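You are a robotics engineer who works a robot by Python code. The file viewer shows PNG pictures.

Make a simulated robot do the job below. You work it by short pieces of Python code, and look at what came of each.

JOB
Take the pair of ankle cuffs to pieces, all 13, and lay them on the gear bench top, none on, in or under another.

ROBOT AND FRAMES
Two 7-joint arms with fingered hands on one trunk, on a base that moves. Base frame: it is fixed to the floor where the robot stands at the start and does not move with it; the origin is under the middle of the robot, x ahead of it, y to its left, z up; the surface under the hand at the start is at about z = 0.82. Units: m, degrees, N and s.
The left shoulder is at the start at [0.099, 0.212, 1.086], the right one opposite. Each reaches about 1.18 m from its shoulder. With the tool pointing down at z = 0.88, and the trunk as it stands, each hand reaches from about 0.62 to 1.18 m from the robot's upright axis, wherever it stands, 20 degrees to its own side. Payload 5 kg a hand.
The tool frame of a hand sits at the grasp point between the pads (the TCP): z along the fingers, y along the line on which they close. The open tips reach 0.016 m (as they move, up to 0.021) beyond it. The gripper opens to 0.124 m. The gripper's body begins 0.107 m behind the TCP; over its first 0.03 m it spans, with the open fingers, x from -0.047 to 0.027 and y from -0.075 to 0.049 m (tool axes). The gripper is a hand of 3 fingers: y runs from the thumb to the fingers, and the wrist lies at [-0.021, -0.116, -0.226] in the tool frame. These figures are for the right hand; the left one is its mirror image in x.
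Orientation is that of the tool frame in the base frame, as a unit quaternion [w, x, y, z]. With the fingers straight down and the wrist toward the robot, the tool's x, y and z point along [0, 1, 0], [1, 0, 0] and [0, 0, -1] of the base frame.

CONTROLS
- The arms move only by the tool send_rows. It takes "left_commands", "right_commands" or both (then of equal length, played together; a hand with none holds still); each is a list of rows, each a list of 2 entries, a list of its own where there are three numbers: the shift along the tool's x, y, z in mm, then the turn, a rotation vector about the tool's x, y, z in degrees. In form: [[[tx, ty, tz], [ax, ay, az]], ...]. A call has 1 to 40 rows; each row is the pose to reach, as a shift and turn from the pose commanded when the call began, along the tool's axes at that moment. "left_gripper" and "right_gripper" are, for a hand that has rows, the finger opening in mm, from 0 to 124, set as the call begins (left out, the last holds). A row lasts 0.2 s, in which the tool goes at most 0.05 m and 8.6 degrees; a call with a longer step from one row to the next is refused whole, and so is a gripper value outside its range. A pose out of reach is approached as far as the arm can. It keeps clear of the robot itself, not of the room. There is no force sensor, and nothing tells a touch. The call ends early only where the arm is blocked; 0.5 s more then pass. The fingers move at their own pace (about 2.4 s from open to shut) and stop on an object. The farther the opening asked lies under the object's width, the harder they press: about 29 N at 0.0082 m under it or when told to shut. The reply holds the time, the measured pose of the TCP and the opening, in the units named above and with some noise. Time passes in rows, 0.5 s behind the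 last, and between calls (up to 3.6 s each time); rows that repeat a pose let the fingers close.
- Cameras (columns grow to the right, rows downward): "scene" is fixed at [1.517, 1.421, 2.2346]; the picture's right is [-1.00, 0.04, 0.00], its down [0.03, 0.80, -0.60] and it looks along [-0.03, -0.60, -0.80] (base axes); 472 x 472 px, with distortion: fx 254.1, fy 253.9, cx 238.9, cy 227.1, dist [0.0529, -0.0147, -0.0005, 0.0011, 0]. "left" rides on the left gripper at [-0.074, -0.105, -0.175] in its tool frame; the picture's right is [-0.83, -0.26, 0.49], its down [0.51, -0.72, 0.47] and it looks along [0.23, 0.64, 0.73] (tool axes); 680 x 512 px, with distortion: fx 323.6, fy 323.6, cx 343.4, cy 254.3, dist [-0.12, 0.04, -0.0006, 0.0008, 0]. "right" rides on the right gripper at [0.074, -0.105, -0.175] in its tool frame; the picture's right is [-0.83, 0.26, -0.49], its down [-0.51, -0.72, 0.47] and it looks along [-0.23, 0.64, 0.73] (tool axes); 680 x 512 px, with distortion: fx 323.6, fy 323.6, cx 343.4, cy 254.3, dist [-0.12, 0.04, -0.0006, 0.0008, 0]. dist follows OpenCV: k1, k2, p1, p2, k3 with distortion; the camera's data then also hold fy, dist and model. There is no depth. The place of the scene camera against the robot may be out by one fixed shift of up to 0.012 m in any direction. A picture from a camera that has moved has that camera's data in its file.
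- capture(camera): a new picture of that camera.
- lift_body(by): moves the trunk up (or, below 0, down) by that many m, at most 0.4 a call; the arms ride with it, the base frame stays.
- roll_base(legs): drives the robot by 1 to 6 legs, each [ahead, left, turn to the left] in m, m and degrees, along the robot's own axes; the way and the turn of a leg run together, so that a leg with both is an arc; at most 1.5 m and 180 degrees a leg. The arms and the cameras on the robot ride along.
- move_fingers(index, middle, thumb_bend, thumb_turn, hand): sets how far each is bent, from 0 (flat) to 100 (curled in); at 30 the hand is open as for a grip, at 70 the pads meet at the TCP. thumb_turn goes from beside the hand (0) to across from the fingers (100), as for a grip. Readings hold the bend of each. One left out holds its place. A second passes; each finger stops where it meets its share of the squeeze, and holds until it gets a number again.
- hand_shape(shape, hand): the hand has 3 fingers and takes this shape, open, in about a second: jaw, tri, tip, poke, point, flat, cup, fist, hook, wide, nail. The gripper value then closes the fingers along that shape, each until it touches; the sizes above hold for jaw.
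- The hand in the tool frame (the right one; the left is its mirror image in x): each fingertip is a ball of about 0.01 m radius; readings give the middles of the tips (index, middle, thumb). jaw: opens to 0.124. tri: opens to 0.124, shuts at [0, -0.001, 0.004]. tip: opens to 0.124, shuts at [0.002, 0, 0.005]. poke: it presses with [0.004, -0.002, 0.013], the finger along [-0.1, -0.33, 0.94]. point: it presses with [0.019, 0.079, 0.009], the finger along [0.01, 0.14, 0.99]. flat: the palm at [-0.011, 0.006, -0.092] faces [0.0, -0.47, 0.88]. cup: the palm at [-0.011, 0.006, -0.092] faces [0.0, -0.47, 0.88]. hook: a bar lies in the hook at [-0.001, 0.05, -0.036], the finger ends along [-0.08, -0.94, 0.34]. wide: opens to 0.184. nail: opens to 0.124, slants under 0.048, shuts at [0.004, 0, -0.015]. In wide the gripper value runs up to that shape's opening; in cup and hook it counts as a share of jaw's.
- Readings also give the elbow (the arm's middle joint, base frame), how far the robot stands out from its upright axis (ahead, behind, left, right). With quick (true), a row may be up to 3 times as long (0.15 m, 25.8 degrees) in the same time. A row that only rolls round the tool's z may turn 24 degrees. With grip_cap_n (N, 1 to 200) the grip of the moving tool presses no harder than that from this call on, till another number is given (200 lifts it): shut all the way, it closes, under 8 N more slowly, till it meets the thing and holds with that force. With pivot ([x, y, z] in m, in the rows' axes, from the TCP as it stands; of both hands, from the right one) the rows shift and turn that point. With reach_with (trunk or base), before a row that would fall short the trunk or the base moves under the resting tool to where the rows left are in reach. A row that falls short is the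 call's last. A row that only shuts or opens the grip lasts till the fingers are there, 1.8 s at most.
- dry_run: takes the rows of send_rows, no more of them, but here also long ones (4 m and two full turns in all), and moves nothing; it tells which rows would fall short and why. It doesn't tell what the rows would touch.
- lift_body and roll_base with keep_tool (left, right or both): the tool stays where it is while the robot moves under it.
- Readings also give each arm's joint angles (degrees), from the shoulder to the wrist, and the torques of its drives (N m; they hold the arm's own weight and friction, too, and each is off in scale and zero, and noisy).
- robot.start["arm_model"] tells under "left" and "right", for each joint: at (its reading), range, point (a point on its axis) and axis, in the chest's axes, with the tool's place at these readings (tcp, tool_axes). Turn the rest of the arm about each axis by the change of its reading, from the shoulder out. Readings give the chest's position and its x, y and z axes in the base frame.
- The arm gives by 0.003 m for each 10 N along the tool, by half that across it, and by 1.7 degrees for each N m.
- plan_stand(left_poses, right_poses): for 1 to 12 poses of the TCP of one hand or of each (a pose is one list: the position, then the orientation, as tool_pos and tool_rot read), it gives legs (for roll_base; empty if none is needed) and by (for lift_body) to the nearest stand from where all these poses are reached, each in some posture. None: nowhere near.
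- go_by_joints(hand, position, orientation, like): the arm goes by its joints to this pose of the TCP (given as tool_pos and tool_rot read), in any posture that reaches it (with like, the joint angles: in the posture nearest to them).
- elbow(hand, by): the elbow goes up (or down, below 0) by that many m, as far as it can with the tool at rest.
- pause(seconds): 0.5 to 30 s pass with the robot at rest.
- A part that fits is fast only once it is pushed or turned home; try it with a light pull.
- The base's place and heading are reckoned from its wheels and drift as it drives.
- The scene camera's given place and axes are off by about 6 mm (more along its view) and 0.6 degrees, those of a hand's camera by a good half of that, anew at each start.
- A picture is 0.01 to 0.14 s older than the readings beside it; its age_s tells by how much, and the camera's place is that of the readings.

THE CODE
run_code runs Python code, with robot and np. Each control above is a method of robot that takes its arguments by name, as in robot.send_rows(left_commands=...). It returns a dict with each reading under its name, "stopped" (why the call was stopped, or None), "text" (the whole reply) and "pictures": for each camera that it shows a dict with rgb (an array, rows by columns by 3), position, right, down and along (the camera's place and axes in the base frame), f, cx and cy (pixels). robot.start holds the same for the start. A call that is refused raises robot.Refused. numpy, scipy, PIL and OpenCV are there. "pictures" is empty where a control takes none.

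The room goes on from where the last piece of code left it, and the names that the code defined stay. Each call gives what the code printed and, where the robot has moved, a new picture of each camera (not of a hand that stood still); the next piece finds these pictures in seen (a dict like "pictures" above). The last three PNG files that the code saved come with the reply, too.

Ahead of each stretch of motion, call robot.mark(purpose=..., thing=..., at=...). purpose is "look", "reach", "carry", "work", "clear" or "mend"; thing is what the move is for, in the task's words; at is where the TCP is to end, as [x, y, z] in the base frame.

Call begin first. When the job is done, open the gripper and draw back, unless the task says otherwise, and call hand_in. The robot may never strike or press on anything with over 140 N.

Request:
begin()

```text
The code runs in /workdir/runs/start0.
time_s: 0.0
left_tool_pos: [0.5712, 0.5282, 1.1125]
left_tool_rot: [0.0, 0.707, 0.708, 0.0]
left_opening: 0.1236
left_shape: jaw
left_bend: [30.0, 30.0, 30.0, 97.0]
left_fingertips: [[-0.0084, 0.0707, 0.0041], [0.0161, 0.0706, 0.0045], [0.0002, -0.0716, 0.0012]]
left_joint angles: [42.8, 85.4, 31.6, 115.5, 86.9, -92.8, 23.1]
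left_joint torques: [18.82, 34.2, 23.93, -1.58, -0.26, 1.4, 0.03]
left_elbow: [0.131, 0.6877, 1.0738]
right_tool_pos: [0.8393, -0.0504, 1.1128]
right_tool_rot: [0.0, 0.708, 0.707, 0.0]
right_opening: 0.1235
right_shape: jaw
right_bend: [30.0, 30.0, 30.0, 97.0]
right_fingertips: [[0.0085, 0.0704, 0.004], [-0.0162, 0.0721, 0.0048], [0.0005, -0.0722, 0.0022]]
right_joint angles: [113.6, 15.9, -36.9, 92.5, 37.9, -115.2, 40.6]
right_joint torques: [52.27, -2.59, 8.0, 3.99, -0.42, 1.52, 0.35]
right_elbow: [0.5566, -0.3204, 1.013]
trunk travel left (down, up): [-0.275, 0.288]
robot x, y, heading: [-0.0001, 0.0012, -0.0]
stands out: [0.935, 0.297, 0.769, 0.412]
chest position: [0.0818, -0.0004, 1.0982]
chest axes: [[0.8074, 0.0, -0.59], [0.0, 1.0, 0.0], [0.59, 0.0, 0.8074]]
at 0 s; pictures: scene, right, left
```

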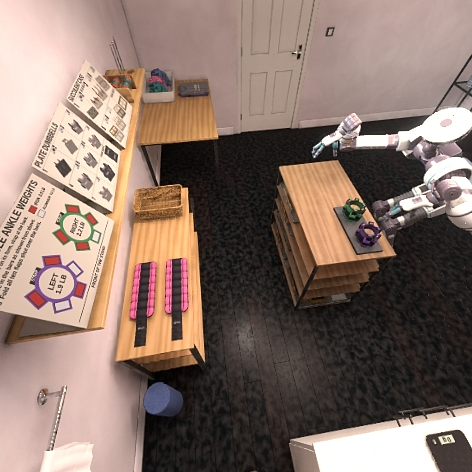

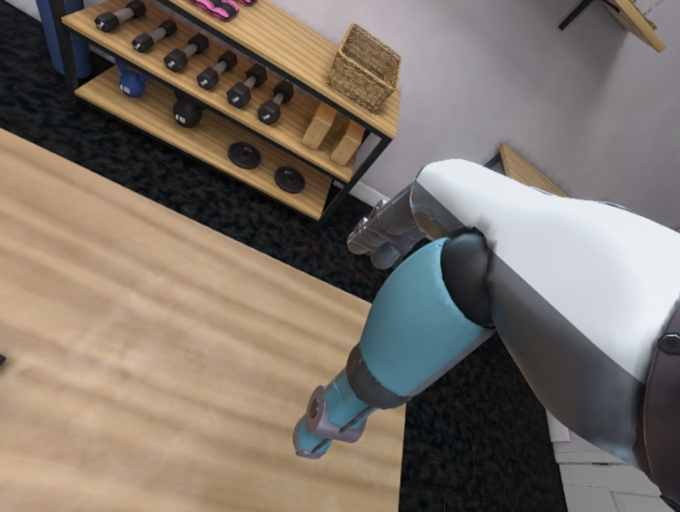

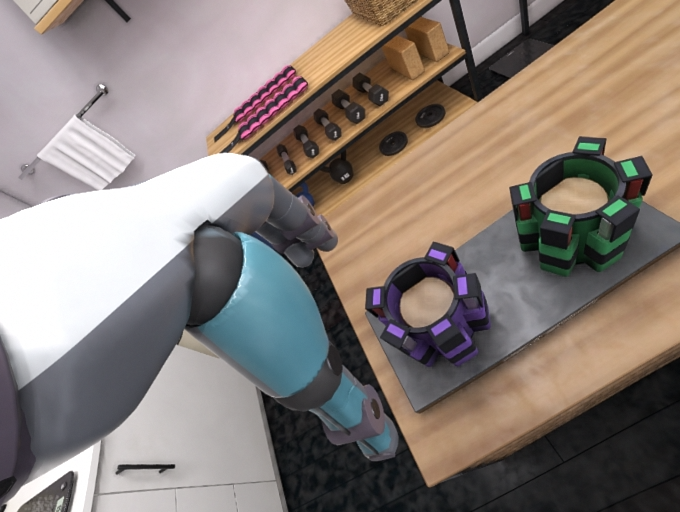

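```python
from PIL import Image
import cv2, json
print(robot.start.keys())
P=robot.start['pictures']
for k,v in P.items():
    print(k,{a:(b if a!='rgb' else b.shape) for a,b in v.items()})
print(robot.start['arm_model'])
def crop(rgb,box,s,name):
    im=Image.fromarray(rgb).crop(box)
    im=im.resize((int(im.width*s),int(im.height*s)),Image.LANCZOS); im.save(name)
crop(P['left']['rgb'],(340,110,680,430),3.5,'a.png')
crop(P['scene']['rgb'],(0,160,130,340),6,'b.png')
crop(P['scene']['rgb'],(260,100,472,320),5,'c.png')
```

```text
dict_keys(['stopped', 'text', 'time_s', 'left_tool_pos', 'left_tool_rot', 'left_opening', 'left_shape', 'left_bend', 'left_fingertips', 'left_joint angles', 'left_joint torques', 'left_elbow', 'right_tool_pos', 'right_tool_rot', 'right_opening', 'right_shape', 'right_bend', 'right_fingertips', 'right_joint angles', 'right_joint torques', 'right_elbow', 'trunk travel left (down, up)', 'robot x, y, heading', 'stands out', 'chest position', 'chest axes', 'pictures', 'arm_model'])
scene {'position': array([1.517 , 1.421 , 2.2346]), 'right': array([-0.9991,  0.0421,  0.    ]), 'down': array([ 0.0336,  0.7972, -0.6027]), 'along': array([-0.0254, -0.6022, -0.7979]), 'f': 254.1, 'cx': 238.9, 'cy': 227.1, 'fy': 253.9, 'dist': array([ 0.0529, -0.0147, -0.0005,  0.0011,  0.    ]), 'model': 'radial', 'age_s': 0.055, 'rgb': (472, 472, 3)}
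right {'position': array([0.7345, 0.0245, 1.2882]), 'right': array([ 0.2626, -0.8293,  0.4933]), 'down': array([-0.7215, -0.5082, -0.4702]), 'along': array([ 0.6407, -0.2325, -0.7318]), 'f': 323.6, 'cx': 343.4, 'cy': 254.3, 'fy': 323.6, 'dist': array([-0.12  ,  0.04  , -0.0006,  0.0008,  0.    ]), 'model': 'radial', 'age_s': 0.052, 'rgb': (512, 680, 3)}
left {'position': array([0.4656, 0.4549, 1.2879]), 'right': array([-0.2618, -0.8306, -0.4914]), 'down': array([-0.7226,  0.5062, -0.4707]), 'along': array([ 0.6398,  0.2318, -0.7328]), 'f': 323.6, 'cx': 343.4, 'cy': 254.3, 'fy': 323.6, 'dist': array([-0.12  ,  0.04  , -0.0006,  0.0008,  0.    ]), 'model': 'radial', 'age_s': 0.035, 'rgb': (512, 680, 3)}
{'left': {'at': [42.81, 85.38, 31.59, 115.54, 86.9, -92.76, 23.08], 'range': [[-66.0, 170.0], [-23.0, 147.0], [-147.0, 147.0], [2.0, 144.0], [-164.0, 164.0], [-115.0, 115.0], [-172.0, 172.0]], 'point': [[0.02, 0.1279, 0.0], [0.02, 0.2117, 0.0], [0.0279, 0.3548, -0.0085], [0.0559, 0.6901, 0.0063], [0.093, 0.6677, 0.1455], [0.1591, 0.5501, 0.4138], [0.2117, 0.5501, 0.3978]], 'axis': [[0.0, -1.0, 0.0], [0.7336, 0.0, 0.6796], [-0.0547, -0.9967, 0.0591], [0.9613, -0.0686, -0.267], [-0.2202, 0.3916, -0.8934], [-0.1136, -0.9199, -0.3752], [-0.9571, 0.0, 0.2897]], 'slides': [False, False, False, False, False, False, False], 'tcp': [0.3856, 0.5288, 0.3], 'tool_axes': [[0.0, 1.0, 0.0], [0.8074, 0.0, 0.59], [0.59, 0.0, -0.8074]]}, 'right': {'at': [113.57, 15.91, -36.9, 92.54, 37.9, -115.17, 40.61], 'range': [[-66.0, 170.0], [-23.0, 147.0], [-147.0, 147.0], [2.0, 144.0], [-164.0, 164.0], [-115.0, 115.0], [-172.0, 172.0]], 'point': [[0.02, -0.128, 0.0], [0.02, -0.2117, 0.0], [0.1465, -0.2511, 0.0552], [0.4356, -0.3221, 0.2126], [0.4376, -0.2478, 0.3381], [0.3752, -0.0709, 0.5726], [0.4279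, -0.0709, 0.5566]], 'axis': [[0.0, -1.0, 0.0], [0.3998, 0.0, -0.9166], [0.8815, -0.274, 0.3845], [-0.4409, -0.7691, 0.4627], [-0.2078, 0.589, 0.781], [0.1884, -0.7593, 0.6228], [0.9571, -0.0001, -0.2898]], 'slides': [False, False, False, False, False, False, False], 'tcp': [0.6018, -0.0496, 0.4588], 'tool_axes': [[0.0002, 1.0, 0.0001], [0.8074, -0.0002, 0.59], [0.59, 0.0, -0.8074]]}}
at 0 s; pictures: a.png, b.png, c.png
```

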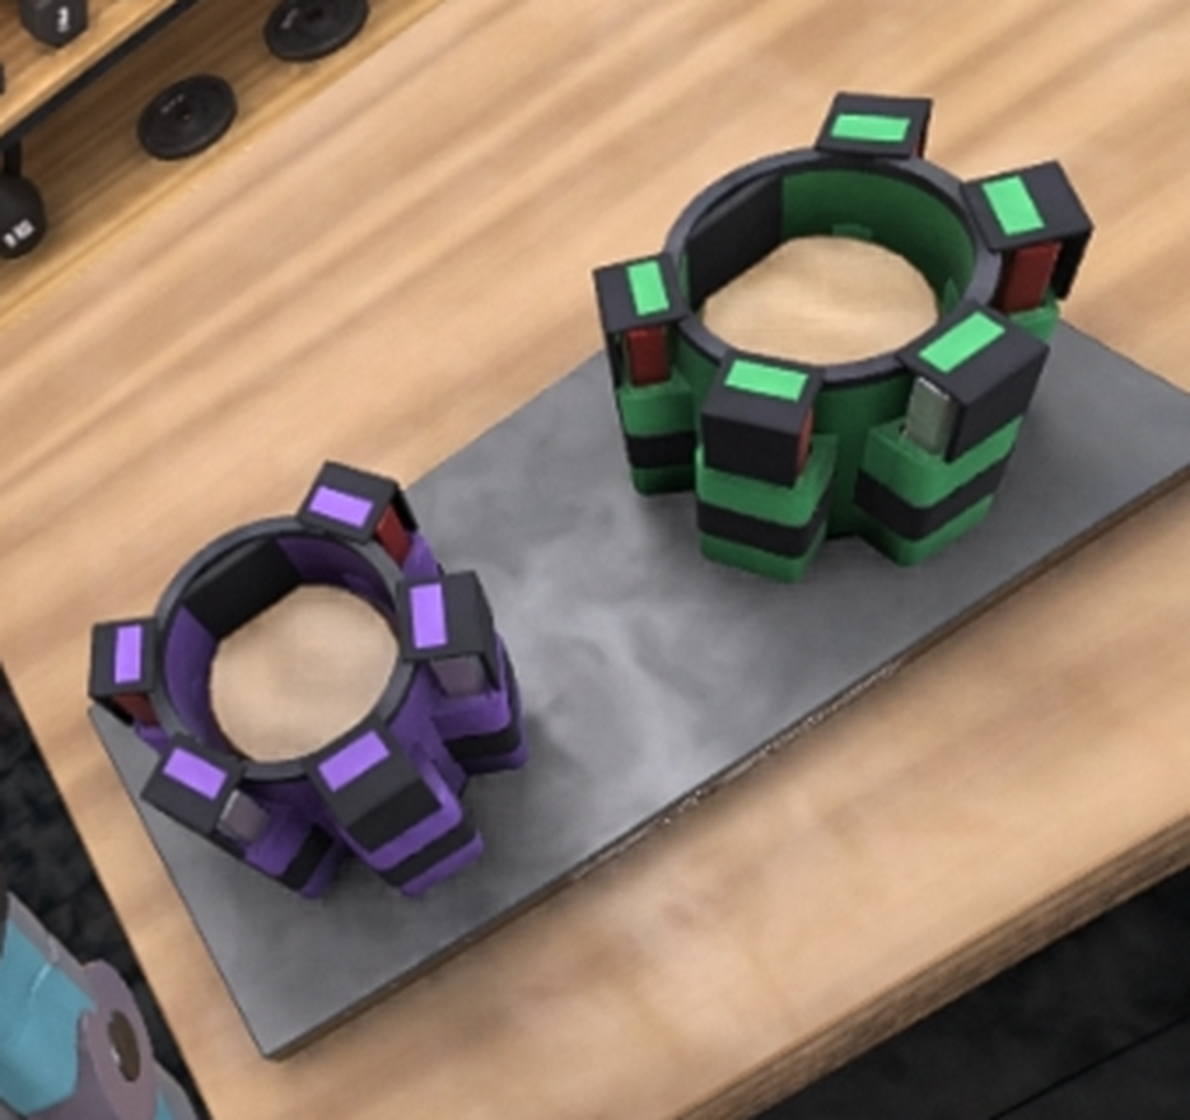

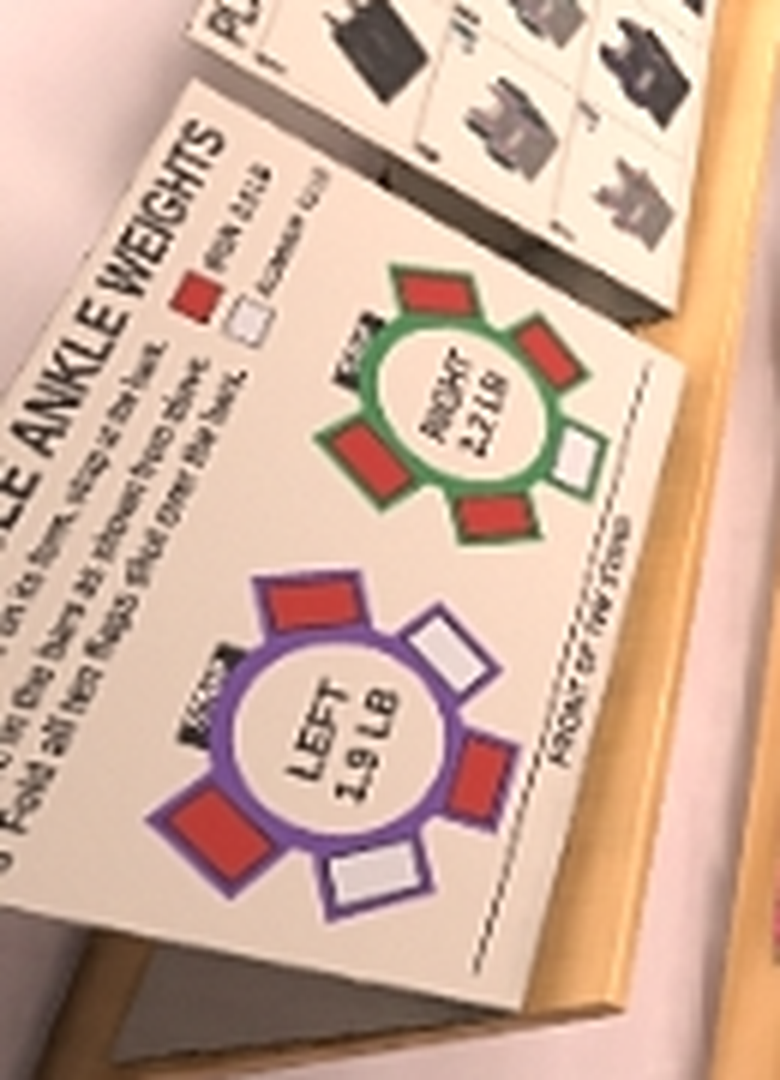

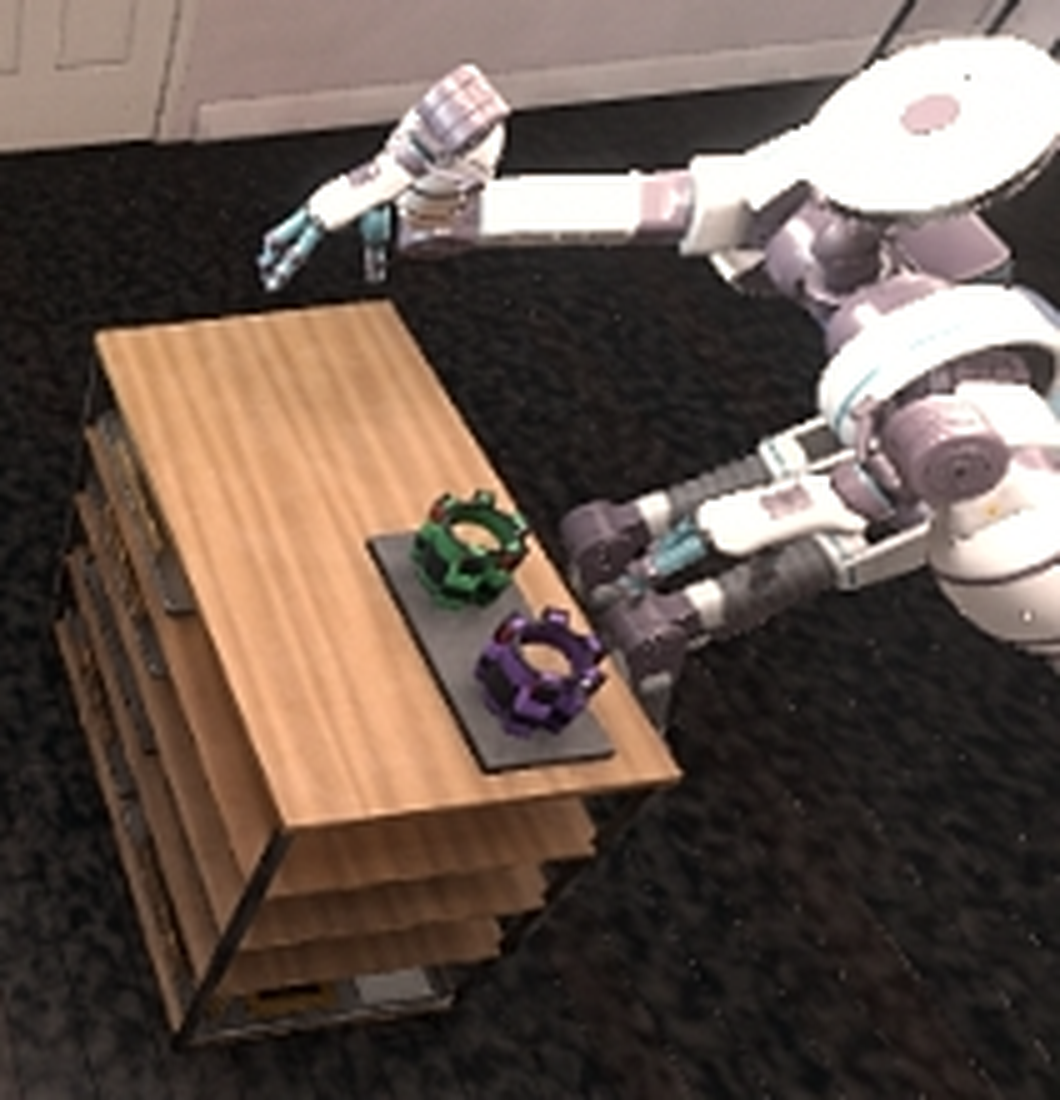

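```python
from scipy.spatial.transform import Rotation as Rot
def K(c): return np.array([[c['f'],0,c['cx']],[0,c['fy'],c['cy']],[0,0,1.]])
def Rc(c):
    M=np.array([c['right'],c['down'],c['along']]); u,s,vt=np.linalg.svd(M); return u@vt
def ray(c,u,v):
    p=cv2.undistortPointsIter(np.array([[[u,v]]],float),K(c),np.array(c['dist']),None,None,(3,50,1e-9))[0,0]
    d=Rc(c).T@np.array([p[0],p[1],1.]); return d/np.linalg.norm(d)
def onz(c,u,v,z):
    d=ray(c,u,v); o=np.array(c['position']); return o+d*(z-o[2])/d[2]
def proj(c,pts):
    pts=np.atleast_2d(np.array(pts,float))
    q=(pts-np.array(c['position']))@Rc(c).T
    return cv2.projectPoints(q,np.zeros(3),np.zeros(3),K(c),np.array(c['dist']))[0][:,0]
def tri(obs):
    A=np.zeros((3,3));b=np.zeros(3)
    for c,u,v in obs:
        d=ray(c,u,v);M=np.eye(3)-np.outer(d,d);A+=M;b+=M@np.array(c['position'])
    p=np.linalg.solve(A,b)
    return p,[np.round(proj(c,p)[0]-[u,v],1) for c,u,v in obs]
np.set_printoptions(precision=4,suppress=True)
S0=P['scene'];L0=P['left'];R0=P['right']
# poster
imgs=[robot.capture(camera='scene')['pictures']['scene']['rgb'].astype(float) for i in range(8)]
avg=np.mean(imgs,0).astype(np.uint8)
src=np.float32([[32.5,173],[114,220.5],[87,328],[-45,301]])
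dst=np.float32([[1200,0],[1200,850],[0,850],[0,0]])
H=cv2.getPerspectiveTransform(src,dst)
Image.fromarray(cv2.warpPerspective(avg,H,(1250,900),flags=cv2.INTER_LANCZOS4)).save('a.png')
# bench corners
for n,(u,v) in dict(fl=(260+283/5,100+827/5),nl=(260+681/5,100+773/5),fr=(260+96/5,100+333/5),nr=(260+388/5,100+300/5)).items():
    print(n,onz(S0,u-.5,v-.5,0.82))
print(onz(L0,428,487,.82), onz(R0,372,303,.82))
print(tri([(S0,260+681/5-.5,100+773/5-.5),(L0,428,487)]))
print(tri([(S0,260+612/5-.5,100+752/5-.5),(L0,340+270/3.5-.5,110+1055/3.5-.5)]))
print(tri([(S0,260+487/5-.5,100+768/5-.5),(L0,340+90/3.5-.5,110+708/3.5-.5)]))
```

```text
fl [1.0036 0.6692 0.82  ]
nl [0.4877 0.6103 0.82  ]
fr [ 1.1079 -0.28    0.82  ]
nr [ 0.5975 -0.3397  0.82  ]
[0.4702 0.6029 0.82  ] [ 1.0768 -0.2116  0.82  ]
(array([0.4736, 0.6044, 0.8058]), [array([0.7, 0.3]), array([ 1. , -3.5])])
(array([0.5604, 0.5787, 0.8215]), [array([0.3, 0.2]), array([ 0.6, -1.5])])
(array([0.7314, 0.5989, 0.829 ]), [array([-0.1, -0.1]), array([-0.1,  0.3])])
at 0 s; pictures: a.png
```

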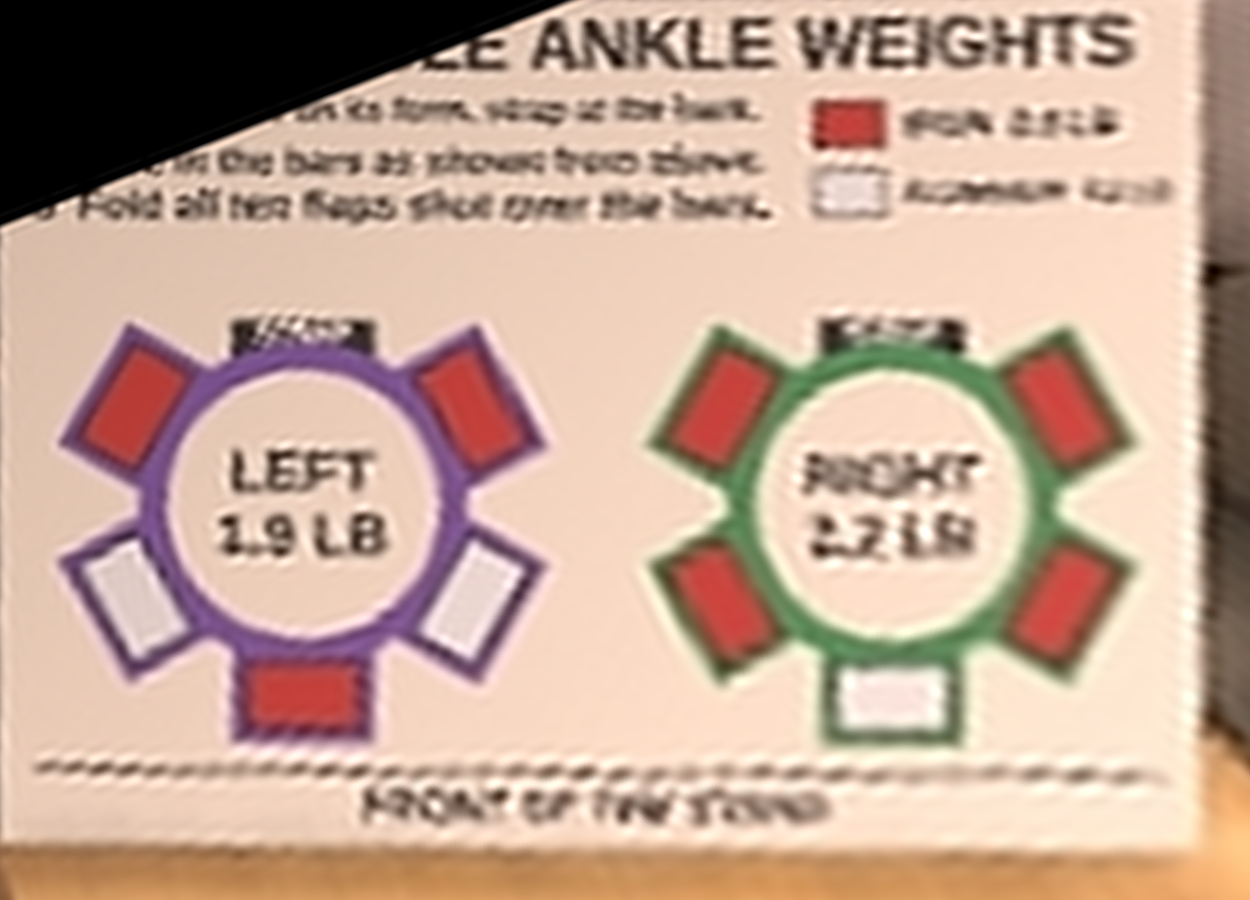

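```python
def cap(cam,n=6):
    ps=[robot.capture(camera=cam)['pictures'][cam] for i in range(n)]
    c=dict(ps[-1]); c['rgb']=np.mean([p['rgb'].astype(float) for p in ps],0).round().astype(np.uint8)
    for k in ['position','right','down','along']: c[k]=np.mean([p[k] for p in ps],0)
    return c
from PIL import ImageDraw
def zoom(c,box,s,name,gamma=1.0,grid=10,pts=None,lines=None):
    rgb=c['rgb'] if isinstance(c,dict) else c
    rgb=(255*(rgb/255.)**gamma).astype(np.uint8)
    im=Image.fromarray(rgb).crop(box)
    im=im.resize((int(im.width*s),int(im.height*s)),Image.BICUBIC)
    d=ImageDraw.Draw(im)
    T=lambda u,v:((u-box[0]+.5)*s,(v-box[1]+.5)*s)
    if grid:
        for u in range((box[0]//grid+1)*grid,box[2],grid):
            x=T(u,0)[0]; d.line([(x,0),(x,8)],fill=(255,255,0)); d.text((x-8,10),str(u),fill=(255,255,0))
        for v in range((box[1]//grid+1)*grid,box[3],grid):
            y=T(0,v)[1]; d.line([(0,y),(8,y)],fill=(255,255,0)); d.text((10,y-5),str(v),fill=(255,255,0))
    if pts is not None:
        for u,v in pts:
            x,y=T(u,v); d.ellipse([x-3,y-3,x+3,y+3],outline=(0,255,255))
    if lines is not None:
        for l in lines:
            d.line([T(*p) for p in l],fill=(0,255,255),width=1)
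    im.save(name)
L0=cap('left',10); S0=cap('scene',10)
zoom(L0,(500,125,665,290),7,'a.png',0.6)
zoom(L0,(350,230,505,385),7,'b.png',0.6)
zoom(S0,(325,185,395,260),14,'c.png',0.6)
print(L0['position'],L0['along'])
```

```text
[0.4656 0.4549 1.2879] [ 0.6398  0.2318 -0.7328]
at 0 s; pictures: a.png, b.png, c.png
```

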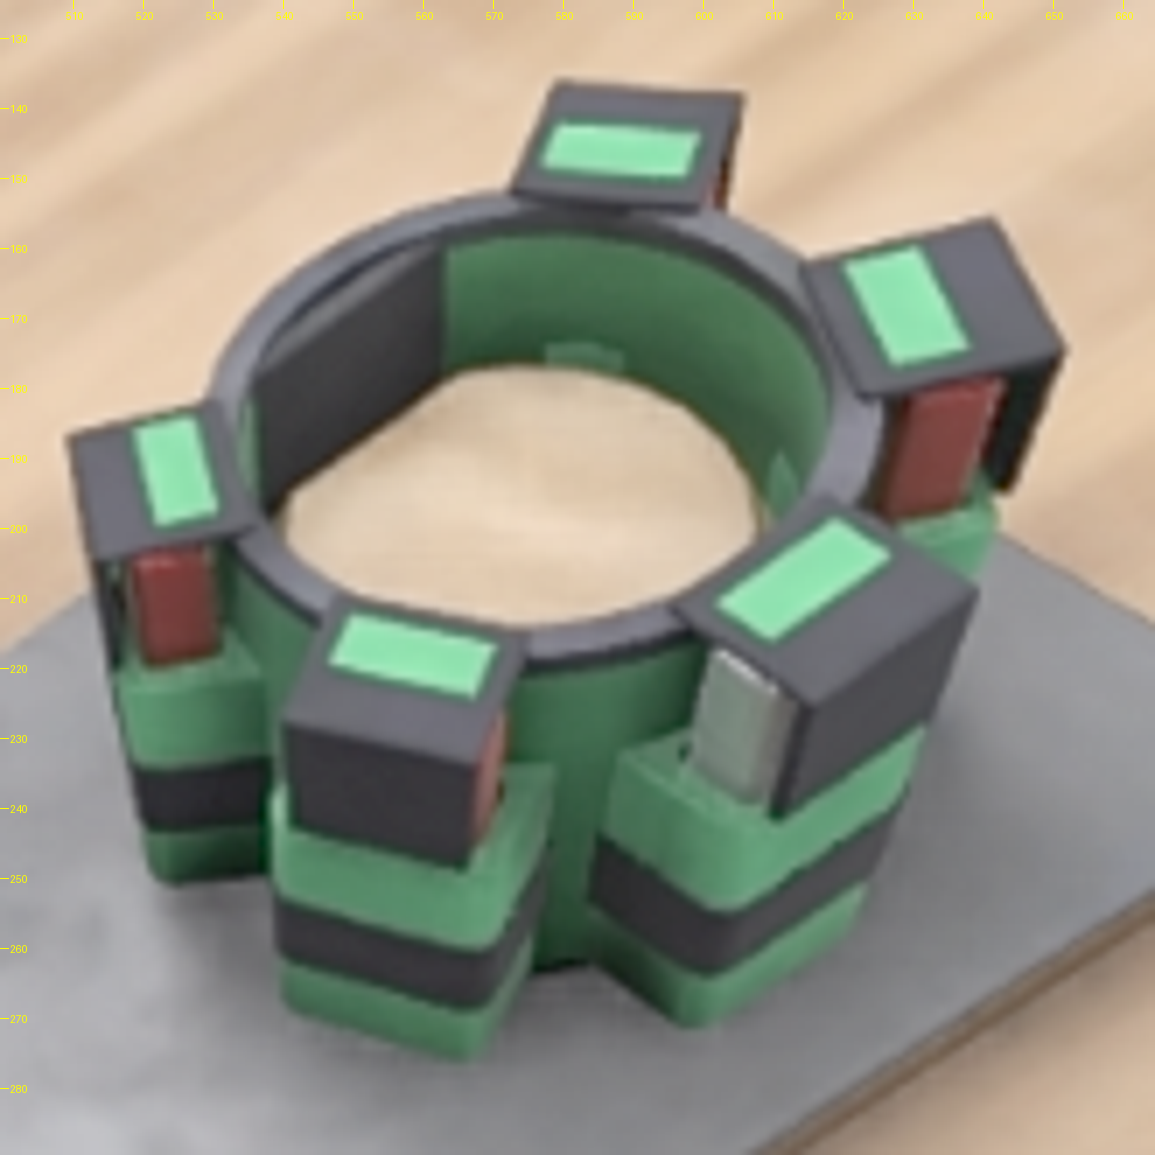

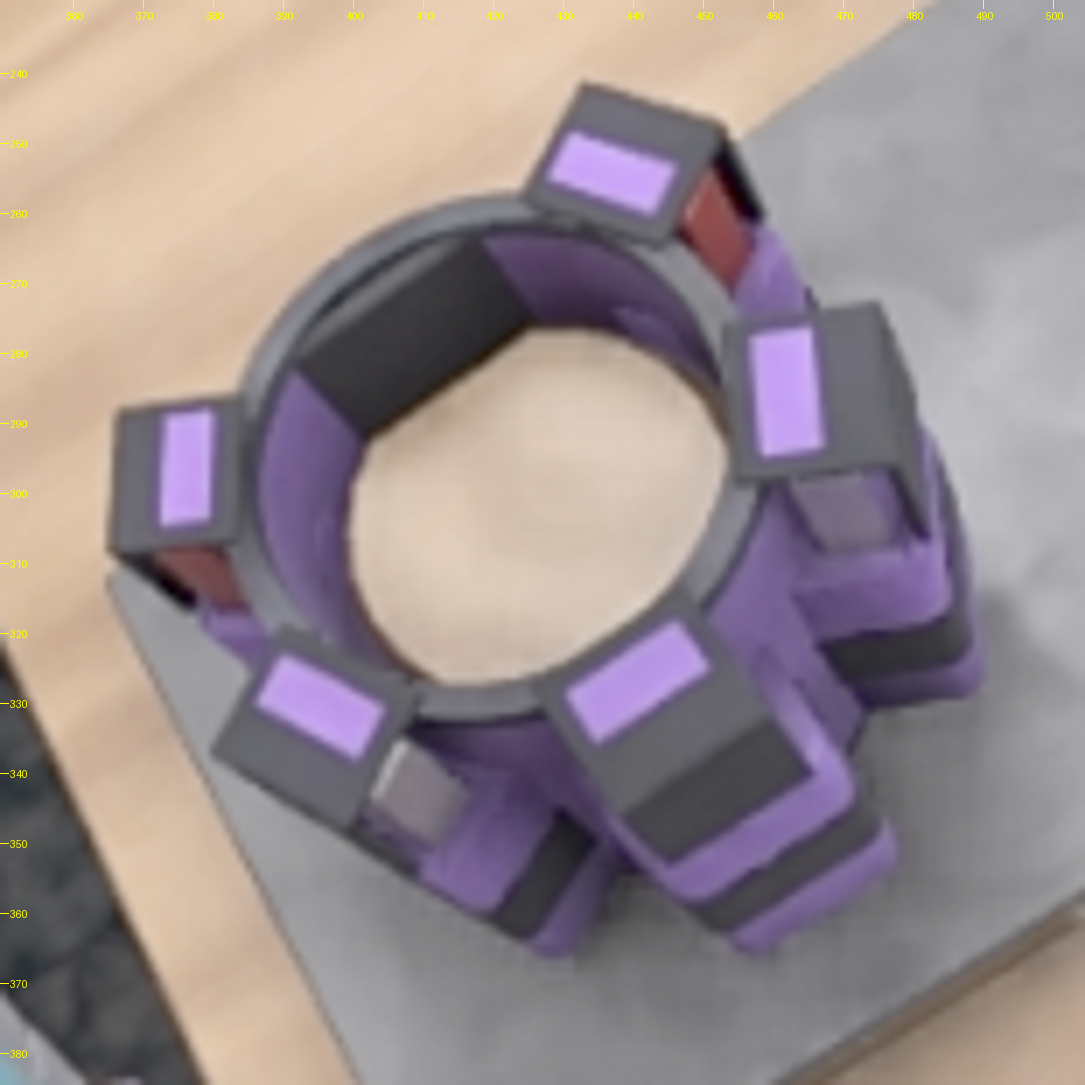

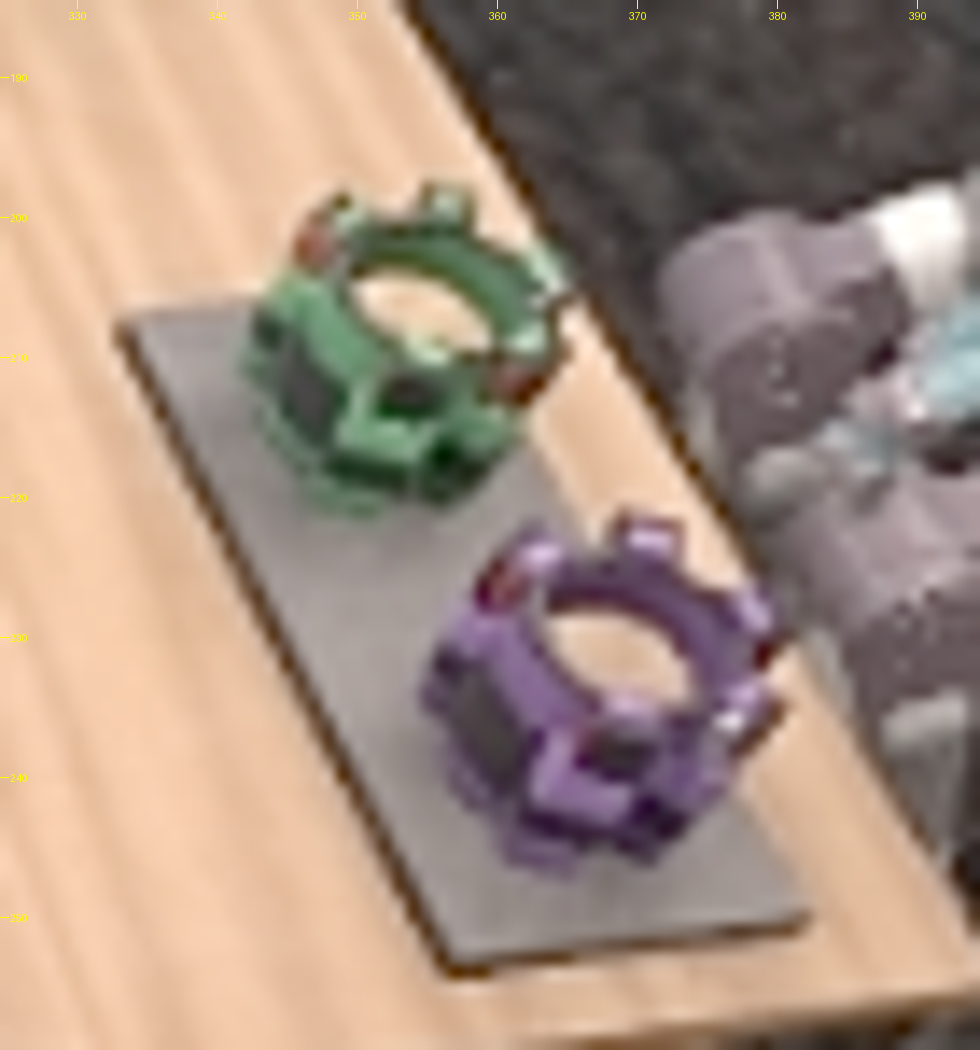

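```python
from scipy.optimize import least_squares
def za(x,y): return (500+x/7-.5,125+y/7-.5)
def zb(x,y): return (350+x/7-.5,230+y/7-.5)
G=[[(215,402),(255,530),(101,560),(66,437)],[(334,592),(526,633),(475,762),(282,717)],[(672,603),(830,490),(980,590),(812,705)],[(862,392),(800,265),(992,217),(1067,347)],[(697,207),(507,192),(556,79),(746,92)]]
U=[[(243,397),(240,541),(107,550),(118,409)],[(279,626),(420,690),(349,826),(211,752)],[(533,682),(685,590),(771,722),(616,820)],[(732,480),(722,320),(879,301),(893,468)],[(664,240),(522,198),(583,81),(724,124)]]
for z in [0.92,0.93,0.94]:
  for nm,F,zz in [('G',G,za),('U',U,zb)]:
    Q=np.array([[onz(L0,*zz(*p),z) for p in f] for f in F])
    print(z,nm)
    for q in Q: print('  ',q.mean(0)[:2],np.linalg.norm(q-np.roll(q,-1,0),axis=1))
# patches
def patches(c,col,roi=None,minA=20):
    rgb=c['rgb'].astype(int); r,g,b=rgb[...,0],rgb[...,1],rgb[...,2]
    if col=='G': m=(g>165)&(g-r>55)&(g-b>30)
    else: m=(b>190)&(b-g>70)&(r-g>25)
    n,lab,st,ce=cv2.connectedComponentsWithStats(m.astype(np.uint8))
    return [(ce[i].round(2),st[i,4]) for i in range(1,n) if st[i,4]>=minA]
print(patches(L0,'G'));print(patches(L0,'U'))
def zs(x,y): return (325+x/14-.5,185+y/14-.5)
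pg=patches(L0,'G');pu=patches(L0,'U')
for a,b in [((540,552),(436.4,253.8)),((648,543),(461.2,285.2)),((752,610),(440.4,327)),((738,705),(395.2,330.3)),((628,705),(376.2,296.3)),((345,215),(587.5,145.8)),((445,208),(628.5,168)),((548,270),(614,207)),((530,342),(558.5,218)),((428,355),(524.5,191.6))]:
    print(tri([(S0,*zs(*a)),(L0,*b)]))
```

```text
0.92 G
   [0.7173 0.3178] [0.0306 0.0258 0.0299 0.0262]
   [0.6586 0.3115] [0.0303 0.0259 0.0302 0.0263]
   [0.6342 0.2566] [0.0305 0.027  0.03   0.0266]
   [0.6699 0.2085] [0.029  0.0268 0.0294 0.027 ]
   [0.7293 0.215 ] [0.03   0.0283 0.0303 0.0274]
0.92 U
   [0.6919 0.5503] [0.0297 0.0279 0.0298 0.027 ]
   [0.633  0.5439] [0.0304 0.0265 0.0304 0.0259]
   [0.6082 0.4895] [0.03   0.027  0.0296 0.0279]
   [0.6444 0.4416] [0.0304 0.027  0.0309 0.0266]
   [0.7037 0.4476] [0.0297 0.0267 0.0301 0.0254]
0.93 G
   [0.7105 0.3216] [0.0297 0.0251 0.0291 0.0255]
   [0.6534 0.3154] [0.0295 0.0252 0.0294 0.0256]
   [0.6296 0.262 ] [0.0297 0.0263 0.0292 0.0259]
   [0.6643 0.2152] [0.0282 0.0261 0.0286 0.0262]
   [0.7221 0.2215] [0.0292 0.0275 0.0295 0.0267]
0.93 U
   [0.6858 0.5477] [0.0289 0.0272 0.029  0.0263]
   [0.6284 0.5414] [0.0295 0.0258 0.0296 0.0252]
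   [0.6043 0.4885] [0.0292 0.0262 0.0288 0.0272]
   [0.6396 0.4419] [0.0296 0.0262 0.0301 0.0258]
   [0.6972 0.4478] [0.0289 0.026  0.0293 0.0247]
0.94 G
   [0.7036 0.3253] [0.0289 0.0244 0.0283 0.0248]
   [0.6481 0.3193] [0.0287 0.0245 0.0285 0.0249]
   [0.6251 0.2674] [0.0288 0.0255 0.0284 0.0252]
   [0.6588 0.2219] [0.0274 0.0253 0.0278 0.0255]
   [0.7149 0.228 ] [0.0284 0.0268 0.0286 0.0259]
0.94 U
   [0.6796 0.5451] [0.0281 0.0264 0.0282 0.0256]
   [0.6239 0.539 ] [0.0287 0.0251 0.0288 0.0245]
   [0.6004 0.4876] [0.0283 0.0255 0.028  0.0264]
   [0.6347 0.4423] [0.0287 0.0255 0.0292 0.0251]
   [0.6907 0.448 ] [0.0281 0.0252 0.0285 0.024 ]
[(array([588.17, 145.98]), np.int32(120)), (array([628.93, 168.26]), np.int32(152)), (array([524.62, 191.77]), np.int32(113)), (array([614.26, 207.29]), np.int32(170)), (array([558.46, 218.07]), np.int32(148))]
[(array([436.86, 254.17]), np.int32(103)), (array([461.91, 285.53]), np.int32(135)), (array([376.22, 296.45]), np.int32(94)), (array([440.59, 326.79]), np.int32(127)), (array([395.36, 330.42]), np.int32(108))]
(array([0.6876, 0.4523, 0.9425]), [array([-0.2, -0.2]), array([-0.6,  1.2])])
(array([0.6361, 0.4468, 0.9393]), [array([-0.2, -0.2]), array([-0.7,  1.4])])
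(array([0.6041, 0.4884, 0.9401]), [array([-0., -0.]), array([-0.1,  0.3])])
(array([0.6272, 0.5377, 0.9372]), [array([-0., -0.]), array([-0.1,  0.2])])
(array([0.678 , 0.5412, 0.9436]), [array([0.1, 0.1]), array([ 0.3, -0.7])])
(array([0.7102, 0.237 , 0.9421]), [array([-0.1, -0.7]), array([-2.6,  3.9])])
(array([0.6585, 0.2305, 0.939 ]), [array([-0.2, -0.8]), array([-3.9,  5. ])])
(array([0.6251, 0.2752, 0.9418]), [array([-0.3, -0.9]), array([-4.1,  5.6])])
(array([0.6479, 0.3206, 0.9394]), [array([-0.3, -0.7]), array([-2.4,  4. ])])
(array([0.6993, 0.3279, 0.9418]), [array([-0.3, -0.8]), array([-2.3,  4.1])])
at 0 s; pictures: none, as the robot has not moved
```

```python
AM=robot.start['arm_model']
def quat2R(q): return Rot.from_quat([q[1],q[2],q[3],q[0]]).as_matrix()
def R2quat(R):
    q=Rot.from_matrix(R).as_quat(); return [float(q[3]),float(q[0]),float(q[1]),float(q[2])]
def fk(hand,q,chest,full=False):
    m=AM[hand]; R=np.eye(3); t=np.zeros(3); pts=[];axs=[]
    for i in range(7):
        a=np.array(m['axis'][i]);a=a/np.linalg.norm(a);p=np.array(m['point'][i])
        pts.append(R@p+t);axs.append(R@a)
        Ri=Rot.from_rotvec(a*np.radians(q[i]-m['at'][i])).as_matrix()
        t=t+R@(p-Ri@p);R=R@Ri
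    cp,cR=chest
    pos=cp+cR@(R@np.array(m['tcp'])+t); RR=cR@R@np.array(m['tool_axes']).T
    if full: return pos,RR,np.array([cp+cR@p for p in pts]),np.array([cR@a for a in axs])
    return pos,RR
st=robot.start
chest0=(np.array(st['chest position']),np.array(st['chest axes']).T)
print(fk('left',st['left_joint angles'],chest0,True))
def ik(hand,pos,R,q0,chest,iters=150):
    rng=np.array(AM[hand]['range']);q=np.array(q0,float)
    def f(q):
        p,RR=fk(hand,q,chest)
        return np.r_[(p-pos)*100,Rot.from_matrix(RR@R.T).as_rotvec()*30,(q-rng.mean(1))/(rng[:,1]-rng[:,0])*0.03]
    r=least_squares(f,np.clip(q,rng[:,0]+1.1,rng[:,1]-1.1),bounds=(rng[:,0]+1,rng[:,1]-1),max_nfev=iters)
    return r.x,np.linalg.norm(r.fun[:6])
def Ryaw(yaw,tilt=0,pitch=0):
    # tool y at azimuth yaw, z down; then tilt about tool y, pitch about tool x
    a=np.radians(yaw);y=np.array([np.cos(a),np.sin(a),0]);z=np.array([0,0,-1.]);x=np.cross(y,z)
    return np.array([x,y,z]).T@Rot.from_euler('x',pitch,degrees=True).as_matrix()@Rot.from_euler('y',tilt,degrees=True).as_matrix()
C={'U':np.array([0.64,0.495]),'G':np.array([0.66,0.275])}
for hand in ['left','right']:
  for cu in 'UG':
    for yaw in [-143,-83,-23,37,97,157]:
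        out=[]
        for tilt in [-30,0,30]:
            q,e=ik(hand,np.r_[C[cu],0.93],Ryaw(yaw,tilt),st[hand+'_joint angles'],chest0,40)
            out.append((round(e,2),q.round().astype(int).tolist()))
        print(hand,cu,yaw,out)
```

```text
(array([0.5701, 0.5287, 1.113 ]), array([[-0.001 ,  1.    , -0.0007],
       [ 1.    ,  0.001 , -0.0001],
       [-0.0001, -0.0007, -1.    ]]), array([[0.0979, 0.1275, 1.0864],
       [0.0979, 0.2113, 1.0864],
       [0.0993, 0.3544, 1.0749],
       [0.1306, 0.6897, 1.0705],
       [0.2427, 0.6674, 1.161 ],
       [0.4545, 0.5499, 1.3386],
       [0.4875, 0.55  , 1.2946]]), array([[ 0.    , -1.    ,  0.    ],
       [ 0.9933,  0.    ,  0.1157],
       [-0.0092, -0.9968,  0.0797],
       [ 0.6186, -0.0683, -0.7827],
       [-0.7052,  0.3911, -0.5914],
       [-0.3126, -0.9202, -0.2358],
       [-0.6013, -0.0006,  0.799 ]]))
left U -143 [(np.float64(0.0), [-19, 134, 35, 79, 135, -113, -117]), (np.float64(0.0), [-13, 121, 38, 84, 140, -102, -130]), (np.float64(0.0), [-8, 108, 36, 86, 149, -93, -148])]
left U -83 [(np.float64(0.0), [-27, 116, 52, 74, 148, -99, -68]), (np.float64(0.0), [6, 109, 23, 93, 143, -72, -81]), (np.float64(0.0), [34, 75, 21, 111, 106, -73, -76])]
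left U -23 [(np.float64(0.0), [51, 76, 2, 97, 112, -77, -4]), (np.float64(0.0), [41, 81, 11, 113, 88, -71, -1]), (np.float64(0.0), [37, 83, 11, 128, 57, -72, 6])]
left U 37 [(np.float64(0.0), [28, 65, 30, 125, 60, -78, 67]), (np.float64(0.0), [22, 103, 16, 124, 65, -75, 80]), (np.float64(0.0), [6, 128, 20, 119, 70, -84, 80])]
left U 97 [(np.float64(0.0), [92, 78, -49, 130, 43, -114, 143]), (np.float64(0.0), [-11, 115, 47, 114, 79, -108, 136]), (np.float64(0.0), [-12, 131, 34, 95, 100, -112, 115])]
left U 157 [(np.float64(14.14), [169, 49, -146, 91, 99, -111, 171]), (np.float64(0.0), [-1, 144, 10, 94, 131, -93, 171]), (np.float64(0.0), [-12, 133, 23, 78, 140, -112, 153])]
left G -143 [(np.float64(0.0), [142, 40, -111, 84, 136, -114, -88]), (np.float64(0.0), [112, 51, -61, 94, 121, -113, -90]), (np.float64(0.0), [99, 62, -48, 102, 126, -93, -110])]
left G -83 [(np.float64(0.0), [96, 50, -41, 89, 118, -106, -28]), (np.float64(0.0), [92, 59, -36, 108, 105, -89, -39]), (np.float64(0.0), [6, 110, 28, 125, 110, -31, -54])]
left G -23 [(np.float64(0.0), [74, 66, -22, 115, 96, -71, 23]), (np.float64(0.0), [9, 122, 23, 126, 87, -36, 37]), (np.float64(0.0), [2, 130, 32, 135, 55, -59, 57])]
left G 37 [(np.float64(0.0), [8, 115, 24, 137, 51, -55, 129]), (np.float64(0.0), [2, 135, 32, 129, 74, -69, 113]), (np.float64(0.0), [-11, 146, 44, 118, 83, -95, 97])]
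left G 97 [(np.float64(2.89), [143, 55, -104, 130, 64, -114, 171]), (np.float64(0.0), [-21, 137, 57, 114, 95, -108, 158]), (np.float64(0.26), [-22, 146, 49, 96, 114, -114, 134])]
left G 157 [(np.float64(19.58), [164, 21, -146, 83, 122, -109, 171]), (np.float64(9.7), [-7, 146, 27, 95, 139, -94, 171]), (np.float64(0.0), [-15, 145, 32, 87, 153, -102, 170])]
right U -143 [(np.float64(15.16), [142, -22, -118, 44, 163, -95, 171]), (np.float64(23.21), [156, -22, -128, 56, 163, -89, 171]), (np.float64(32.79), [163, -22, -128, 61, 151, -90, 171])]
right U -83 [(np.float64(16.6), [136, -22, -93, 55, 113, -114, 154]), (np.float64(13.2), [136, -22, -90, 65, 91, -111, 166]), (np.float64(12.3), [129, -22, -87, 75, 59, -114, 171])]
right U -23 [(np.float64(14.57), [136, -22, -90, 69, 70, -110, 97]), (np.float64(5.89), [136, -22, -90, 72, 65, -98, 114]), (np.float64(0.0), [126, -19, -87, 82, 44, -93, 132])]
right U 37 [(np.float64(4.45), [133, -22, -90, 77, 51, -88, 51]), (np.float64(0.0), [130, -18, -85, 74, 62, -74, 59]), (np.float64(0.0), [123, -7, -83, 80, 71, -53, 64])]
right U 97 [(np.float64(0.0), [125, -13, -83, 82, 62, -58, -7]), (np.float64(0.0), [130, -17, -86, 60, 105, -60, -23]), (np.float64(2.19), [128, -22, -90, 40, 136, -73, -30])]
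right U 157 [(np.float64(0.0), [124, -16, -79, 58, 118, -69, -98]), (np.float64(6.08), [132, -22, -90, 46, 132, -84, -89]), (np.float64(14.94), [131, -22, -90, 46, 134, -97, -72])]
right G -143 [(np.float64(7.05), [143, -19, -128, 39, 163, -114, 171]), (np.float64(11.85), [160, -22, -141, 58, 163, -101, 171]), (np.float64(31.37), [58, -22, -46, 98, -60, -114, 148])]
right G -83 [(np.float64(3.57), [151, -22, -123, 55, 134, -114, 135]), (np.float64(0.0), [146, -17, -105, 69, 105, -114, 162]), (np.float64(12.98), [66, -22, -51, 103, -51, -114, 107])]
right G -23 [(np.float64(0.0), [144, -19, -104, 71, 84, -114, 95]), (np.float64(0.0), [127, -5, -83, 93, 57, -114, 112]), (np.float64(0.0), [103, 2, -66, 112, 25, -110, 113])]
right G 37 [(np.float64(0.0), [124, -3, -82, 100, 42, -103, 46]), (np.float64(0.0), [110, 4, -65, 103, 48, -93, 48]), (np.float64(0.0), [98, 9, -53, 103, 60, -78, 49])]
right G 97 [(np.float64(0.0), [107, 8, -64, 107, 56, -75, -18]), (np.float64(0.0), [109, 4, -59, 89, 82, -83, -19]), (np.float64(0.0), [108, -3, -55, 67, 101, -95, -18])]
right G 157 [(np.float64(0.0), [114, 8, -68, 85, 111, -78, -93]), (np.float64(0.0), [125, -5, -79, 63, 121, -98, -84]), (np.float64(1.49), [137, -22, -113, 36, 151, -114, -87])]
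at 0 s; pictures: none, as the robot has not moved
```

```python
robot.mark(purpose='reach',thing='flap of the left (purple) ankle cuff',at=[0.68,0.545,0.935])
r=robot.hand_shape(shape='tip',hand='left')
print(r['text'])
```

```text
time_s: 0.9
left_tool_pos: [0.5711, 0.5282, 1.1125]
left_tool_rot: [0.0, 0.707, 0.708, 0.0]
left_opening: 0.119
left_shape: tip
left_bend: [32.0, 90.0, 30.0, 97.0]
left_fingertips: [[-0.0006, 0.0671, 0.0037], [0.0128, -0.004, -0.0499], [0.0002, -0.0716, 0.0012]]
left_joint angles: [42.8, 85.4, 31.6, 115.5, 86.9, -92.8, 23.1]
left_joint torques: [19.34, 34.86, 24.31, -2.32, -0.1, 1.45, 0.03]
left_elbow: [0.131, 0.6877, 1.0738]
right_tool_pos: [0.8393, -0.0504, 1.1129]
right_tool_rot: [0.0, 0.708, 0.707, 0.0]
right_opening: 0.1236
right_shape: jaw
right_bend: [30.0, 30.0, 30.0, 97.0]
right_fingertips: [[0.0085, 0.0704, 0.004], [-0.0162, 0.0721, 0.0048], [0.0005, -0.0722, 0.0022]]
right_joint angles: [113.6, 15.9, -36.9, 92.5, 37.9, -115.2, 40.6]
right_joint torques: [51.19, -1.22, 8.02, 4.15, -0.72, 1.51, 0.27]
right_elbow: [0.5566, -0.3204, 1.013]
trunk travel left (down, up): [-0.275, 0.288]
robot x, y, heading: [-0.0001, 0.0012, -0.0]
stands out: [0.935, 0.297, 0.769, 0.412]
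chest position: [0.0818, -0.0004, 1.0982]
chest axes: [[0.8074, 0.0, -0.59], [0.0, 1.0, 0.0], [0.59, 0.0, 0.8074]]
at 1 s; pictures: scene, left
```

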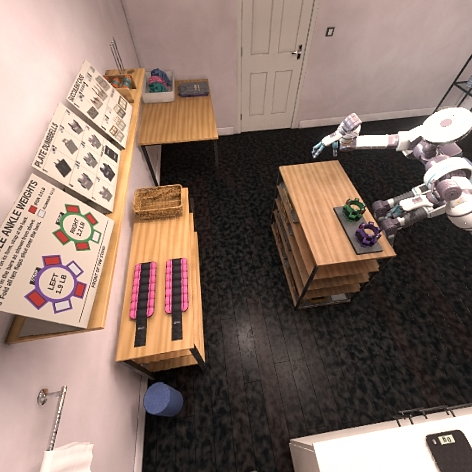

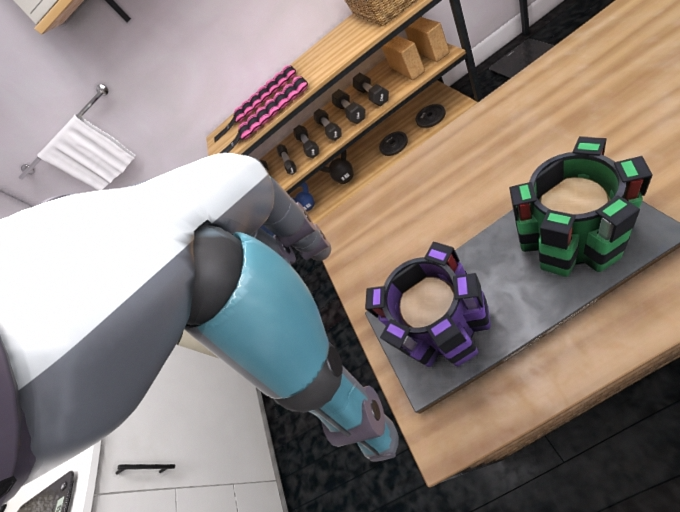

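```python
from scipy.spatial.transform import Slerp
CMD={h:(np.array(r[h+'_tool_pos']),quat2R(r[h+'_tool_rot'])) for h in ['left','right']}
CMD['left']=(CMD['left'][0],Ryaw(0));CMD['right']=(CMD['right'][0],Ryaw(0))
LAST=r
def seg(a,b,step=0.04,ang=7.5,ease=False,n=None):
    (p0,R0),(p1,R1)=a,b
    p0=np.array(p0,float);p1=np.array(p1,float)
    rv=Rot.from_matrix(R0.T@R1).as_rotvec()
    m=max(np.linalg.norm(p1-p0)/step,np.degrees(np.linalg.norm(rv))/ang)
    if n is None: n=max(1,int(np.ceil(m*(1.25 if ease else 1)-1e-6)))
    out=[]
    for i in range(1,n+1):
        s=i/n
        if ease: s=0.55*s+0.45*(3*s*s-2*s**3)
        out.append((p0+(p1-p0)*s,R0@Rot.from_rotvec(rv*s).as_matrix()))
    return out
def torows(hand,poses):
    p0,R0=CMD[hand]
    return [[(R0.T@(np.array(p)-p0)*1000).round(2).tolist(),np.degrees(Rot.from_matrix(R0.T@R).as_rotvec()).round(3).tolist()] for p,R in poses]
def brief(r,hand):
    p=np.array(r[hand+'_tool_pos']);R=quat2R(r[hand+'_tool_rot'])
    print(hand,'t',r['time_s'],'stopped',r['stopped'],'pos',p,'err mm',((p-CMD[hand][0])*1000).round(1),'rot err',np.degrees(Rot.from_matrix(CMD[hand][1].T@R).as_rotvec()).round(1),'open',r[hand+'_opening'])
    print('   tips',r[hand+'_fingertips'],'q',r[hand+'_joint angles'],'tau',r[hand+'_joint torques'])
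def send(hand,poses,grip=None,quiet=False,**kw):
    global LAST
    a={hand+'_commands':torows(hand,poses)}
    if grip is not None: a[hand+'_gripper']=grip
    r=robot.send_rows(**a,**kw); LAST=r
    CMD[hand]=(np.array(poses[-1][0],float),poses[-1][1])
    if not quiet or r['stopped']: brief(r,hand)
    if r['stopped']:
        print(r['text'])
        CMD[hand]=(np.array(r[hand+'_tool_pos']),quat2R(r[hand+'_tool_rot']))
        raise RuntimeError('stopped')
    return r
def dry(hand,poses):
    d=robot.dry_run(**{hand+'_commands':torows(hand,poses)}); print(d['text'] if isinstance(d,dict) and 'text' in d else d); return d
tgt=(np.array([0.682,0.552,0.995]),Ryaw(-23))
ps=seg(CMD['left'],tgt,0.03,5,True)
dry('left',ps)
r=send('left',ps,grip=46)
L1=cap('left',6)
zoom(L1,(250,130,680,512),3,'a.png',0.7,grid=20)
```

```text
every row is in reach
left fingertips at the last pose, as now bent (base frame): [[0.743, 0.525, 0.991], [0.683, 0.566, 1.046], [0.616, 0.581, 0.993]]
left t 2.9 stopped None pos [0.682  0.5524 0.9944] err mm [ 0.   0.4 -0.6] rot err [0.1 0.2 0.1] open 0.0398
   tips [[-0.0025, 0.0236, 0.0039], [0.0128, -0.0048, -0.0591], [-0.0018, -0.0285, 0.0033]] q [25.3, 99.7, 18.5, 100.0, 107.6, -59.3, -11.7] tau [26.13, 35.42, 28.5, -2.82, 0.54, 1.36, 0.06]
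at 3 s; pictures: scene, left, a.png
```

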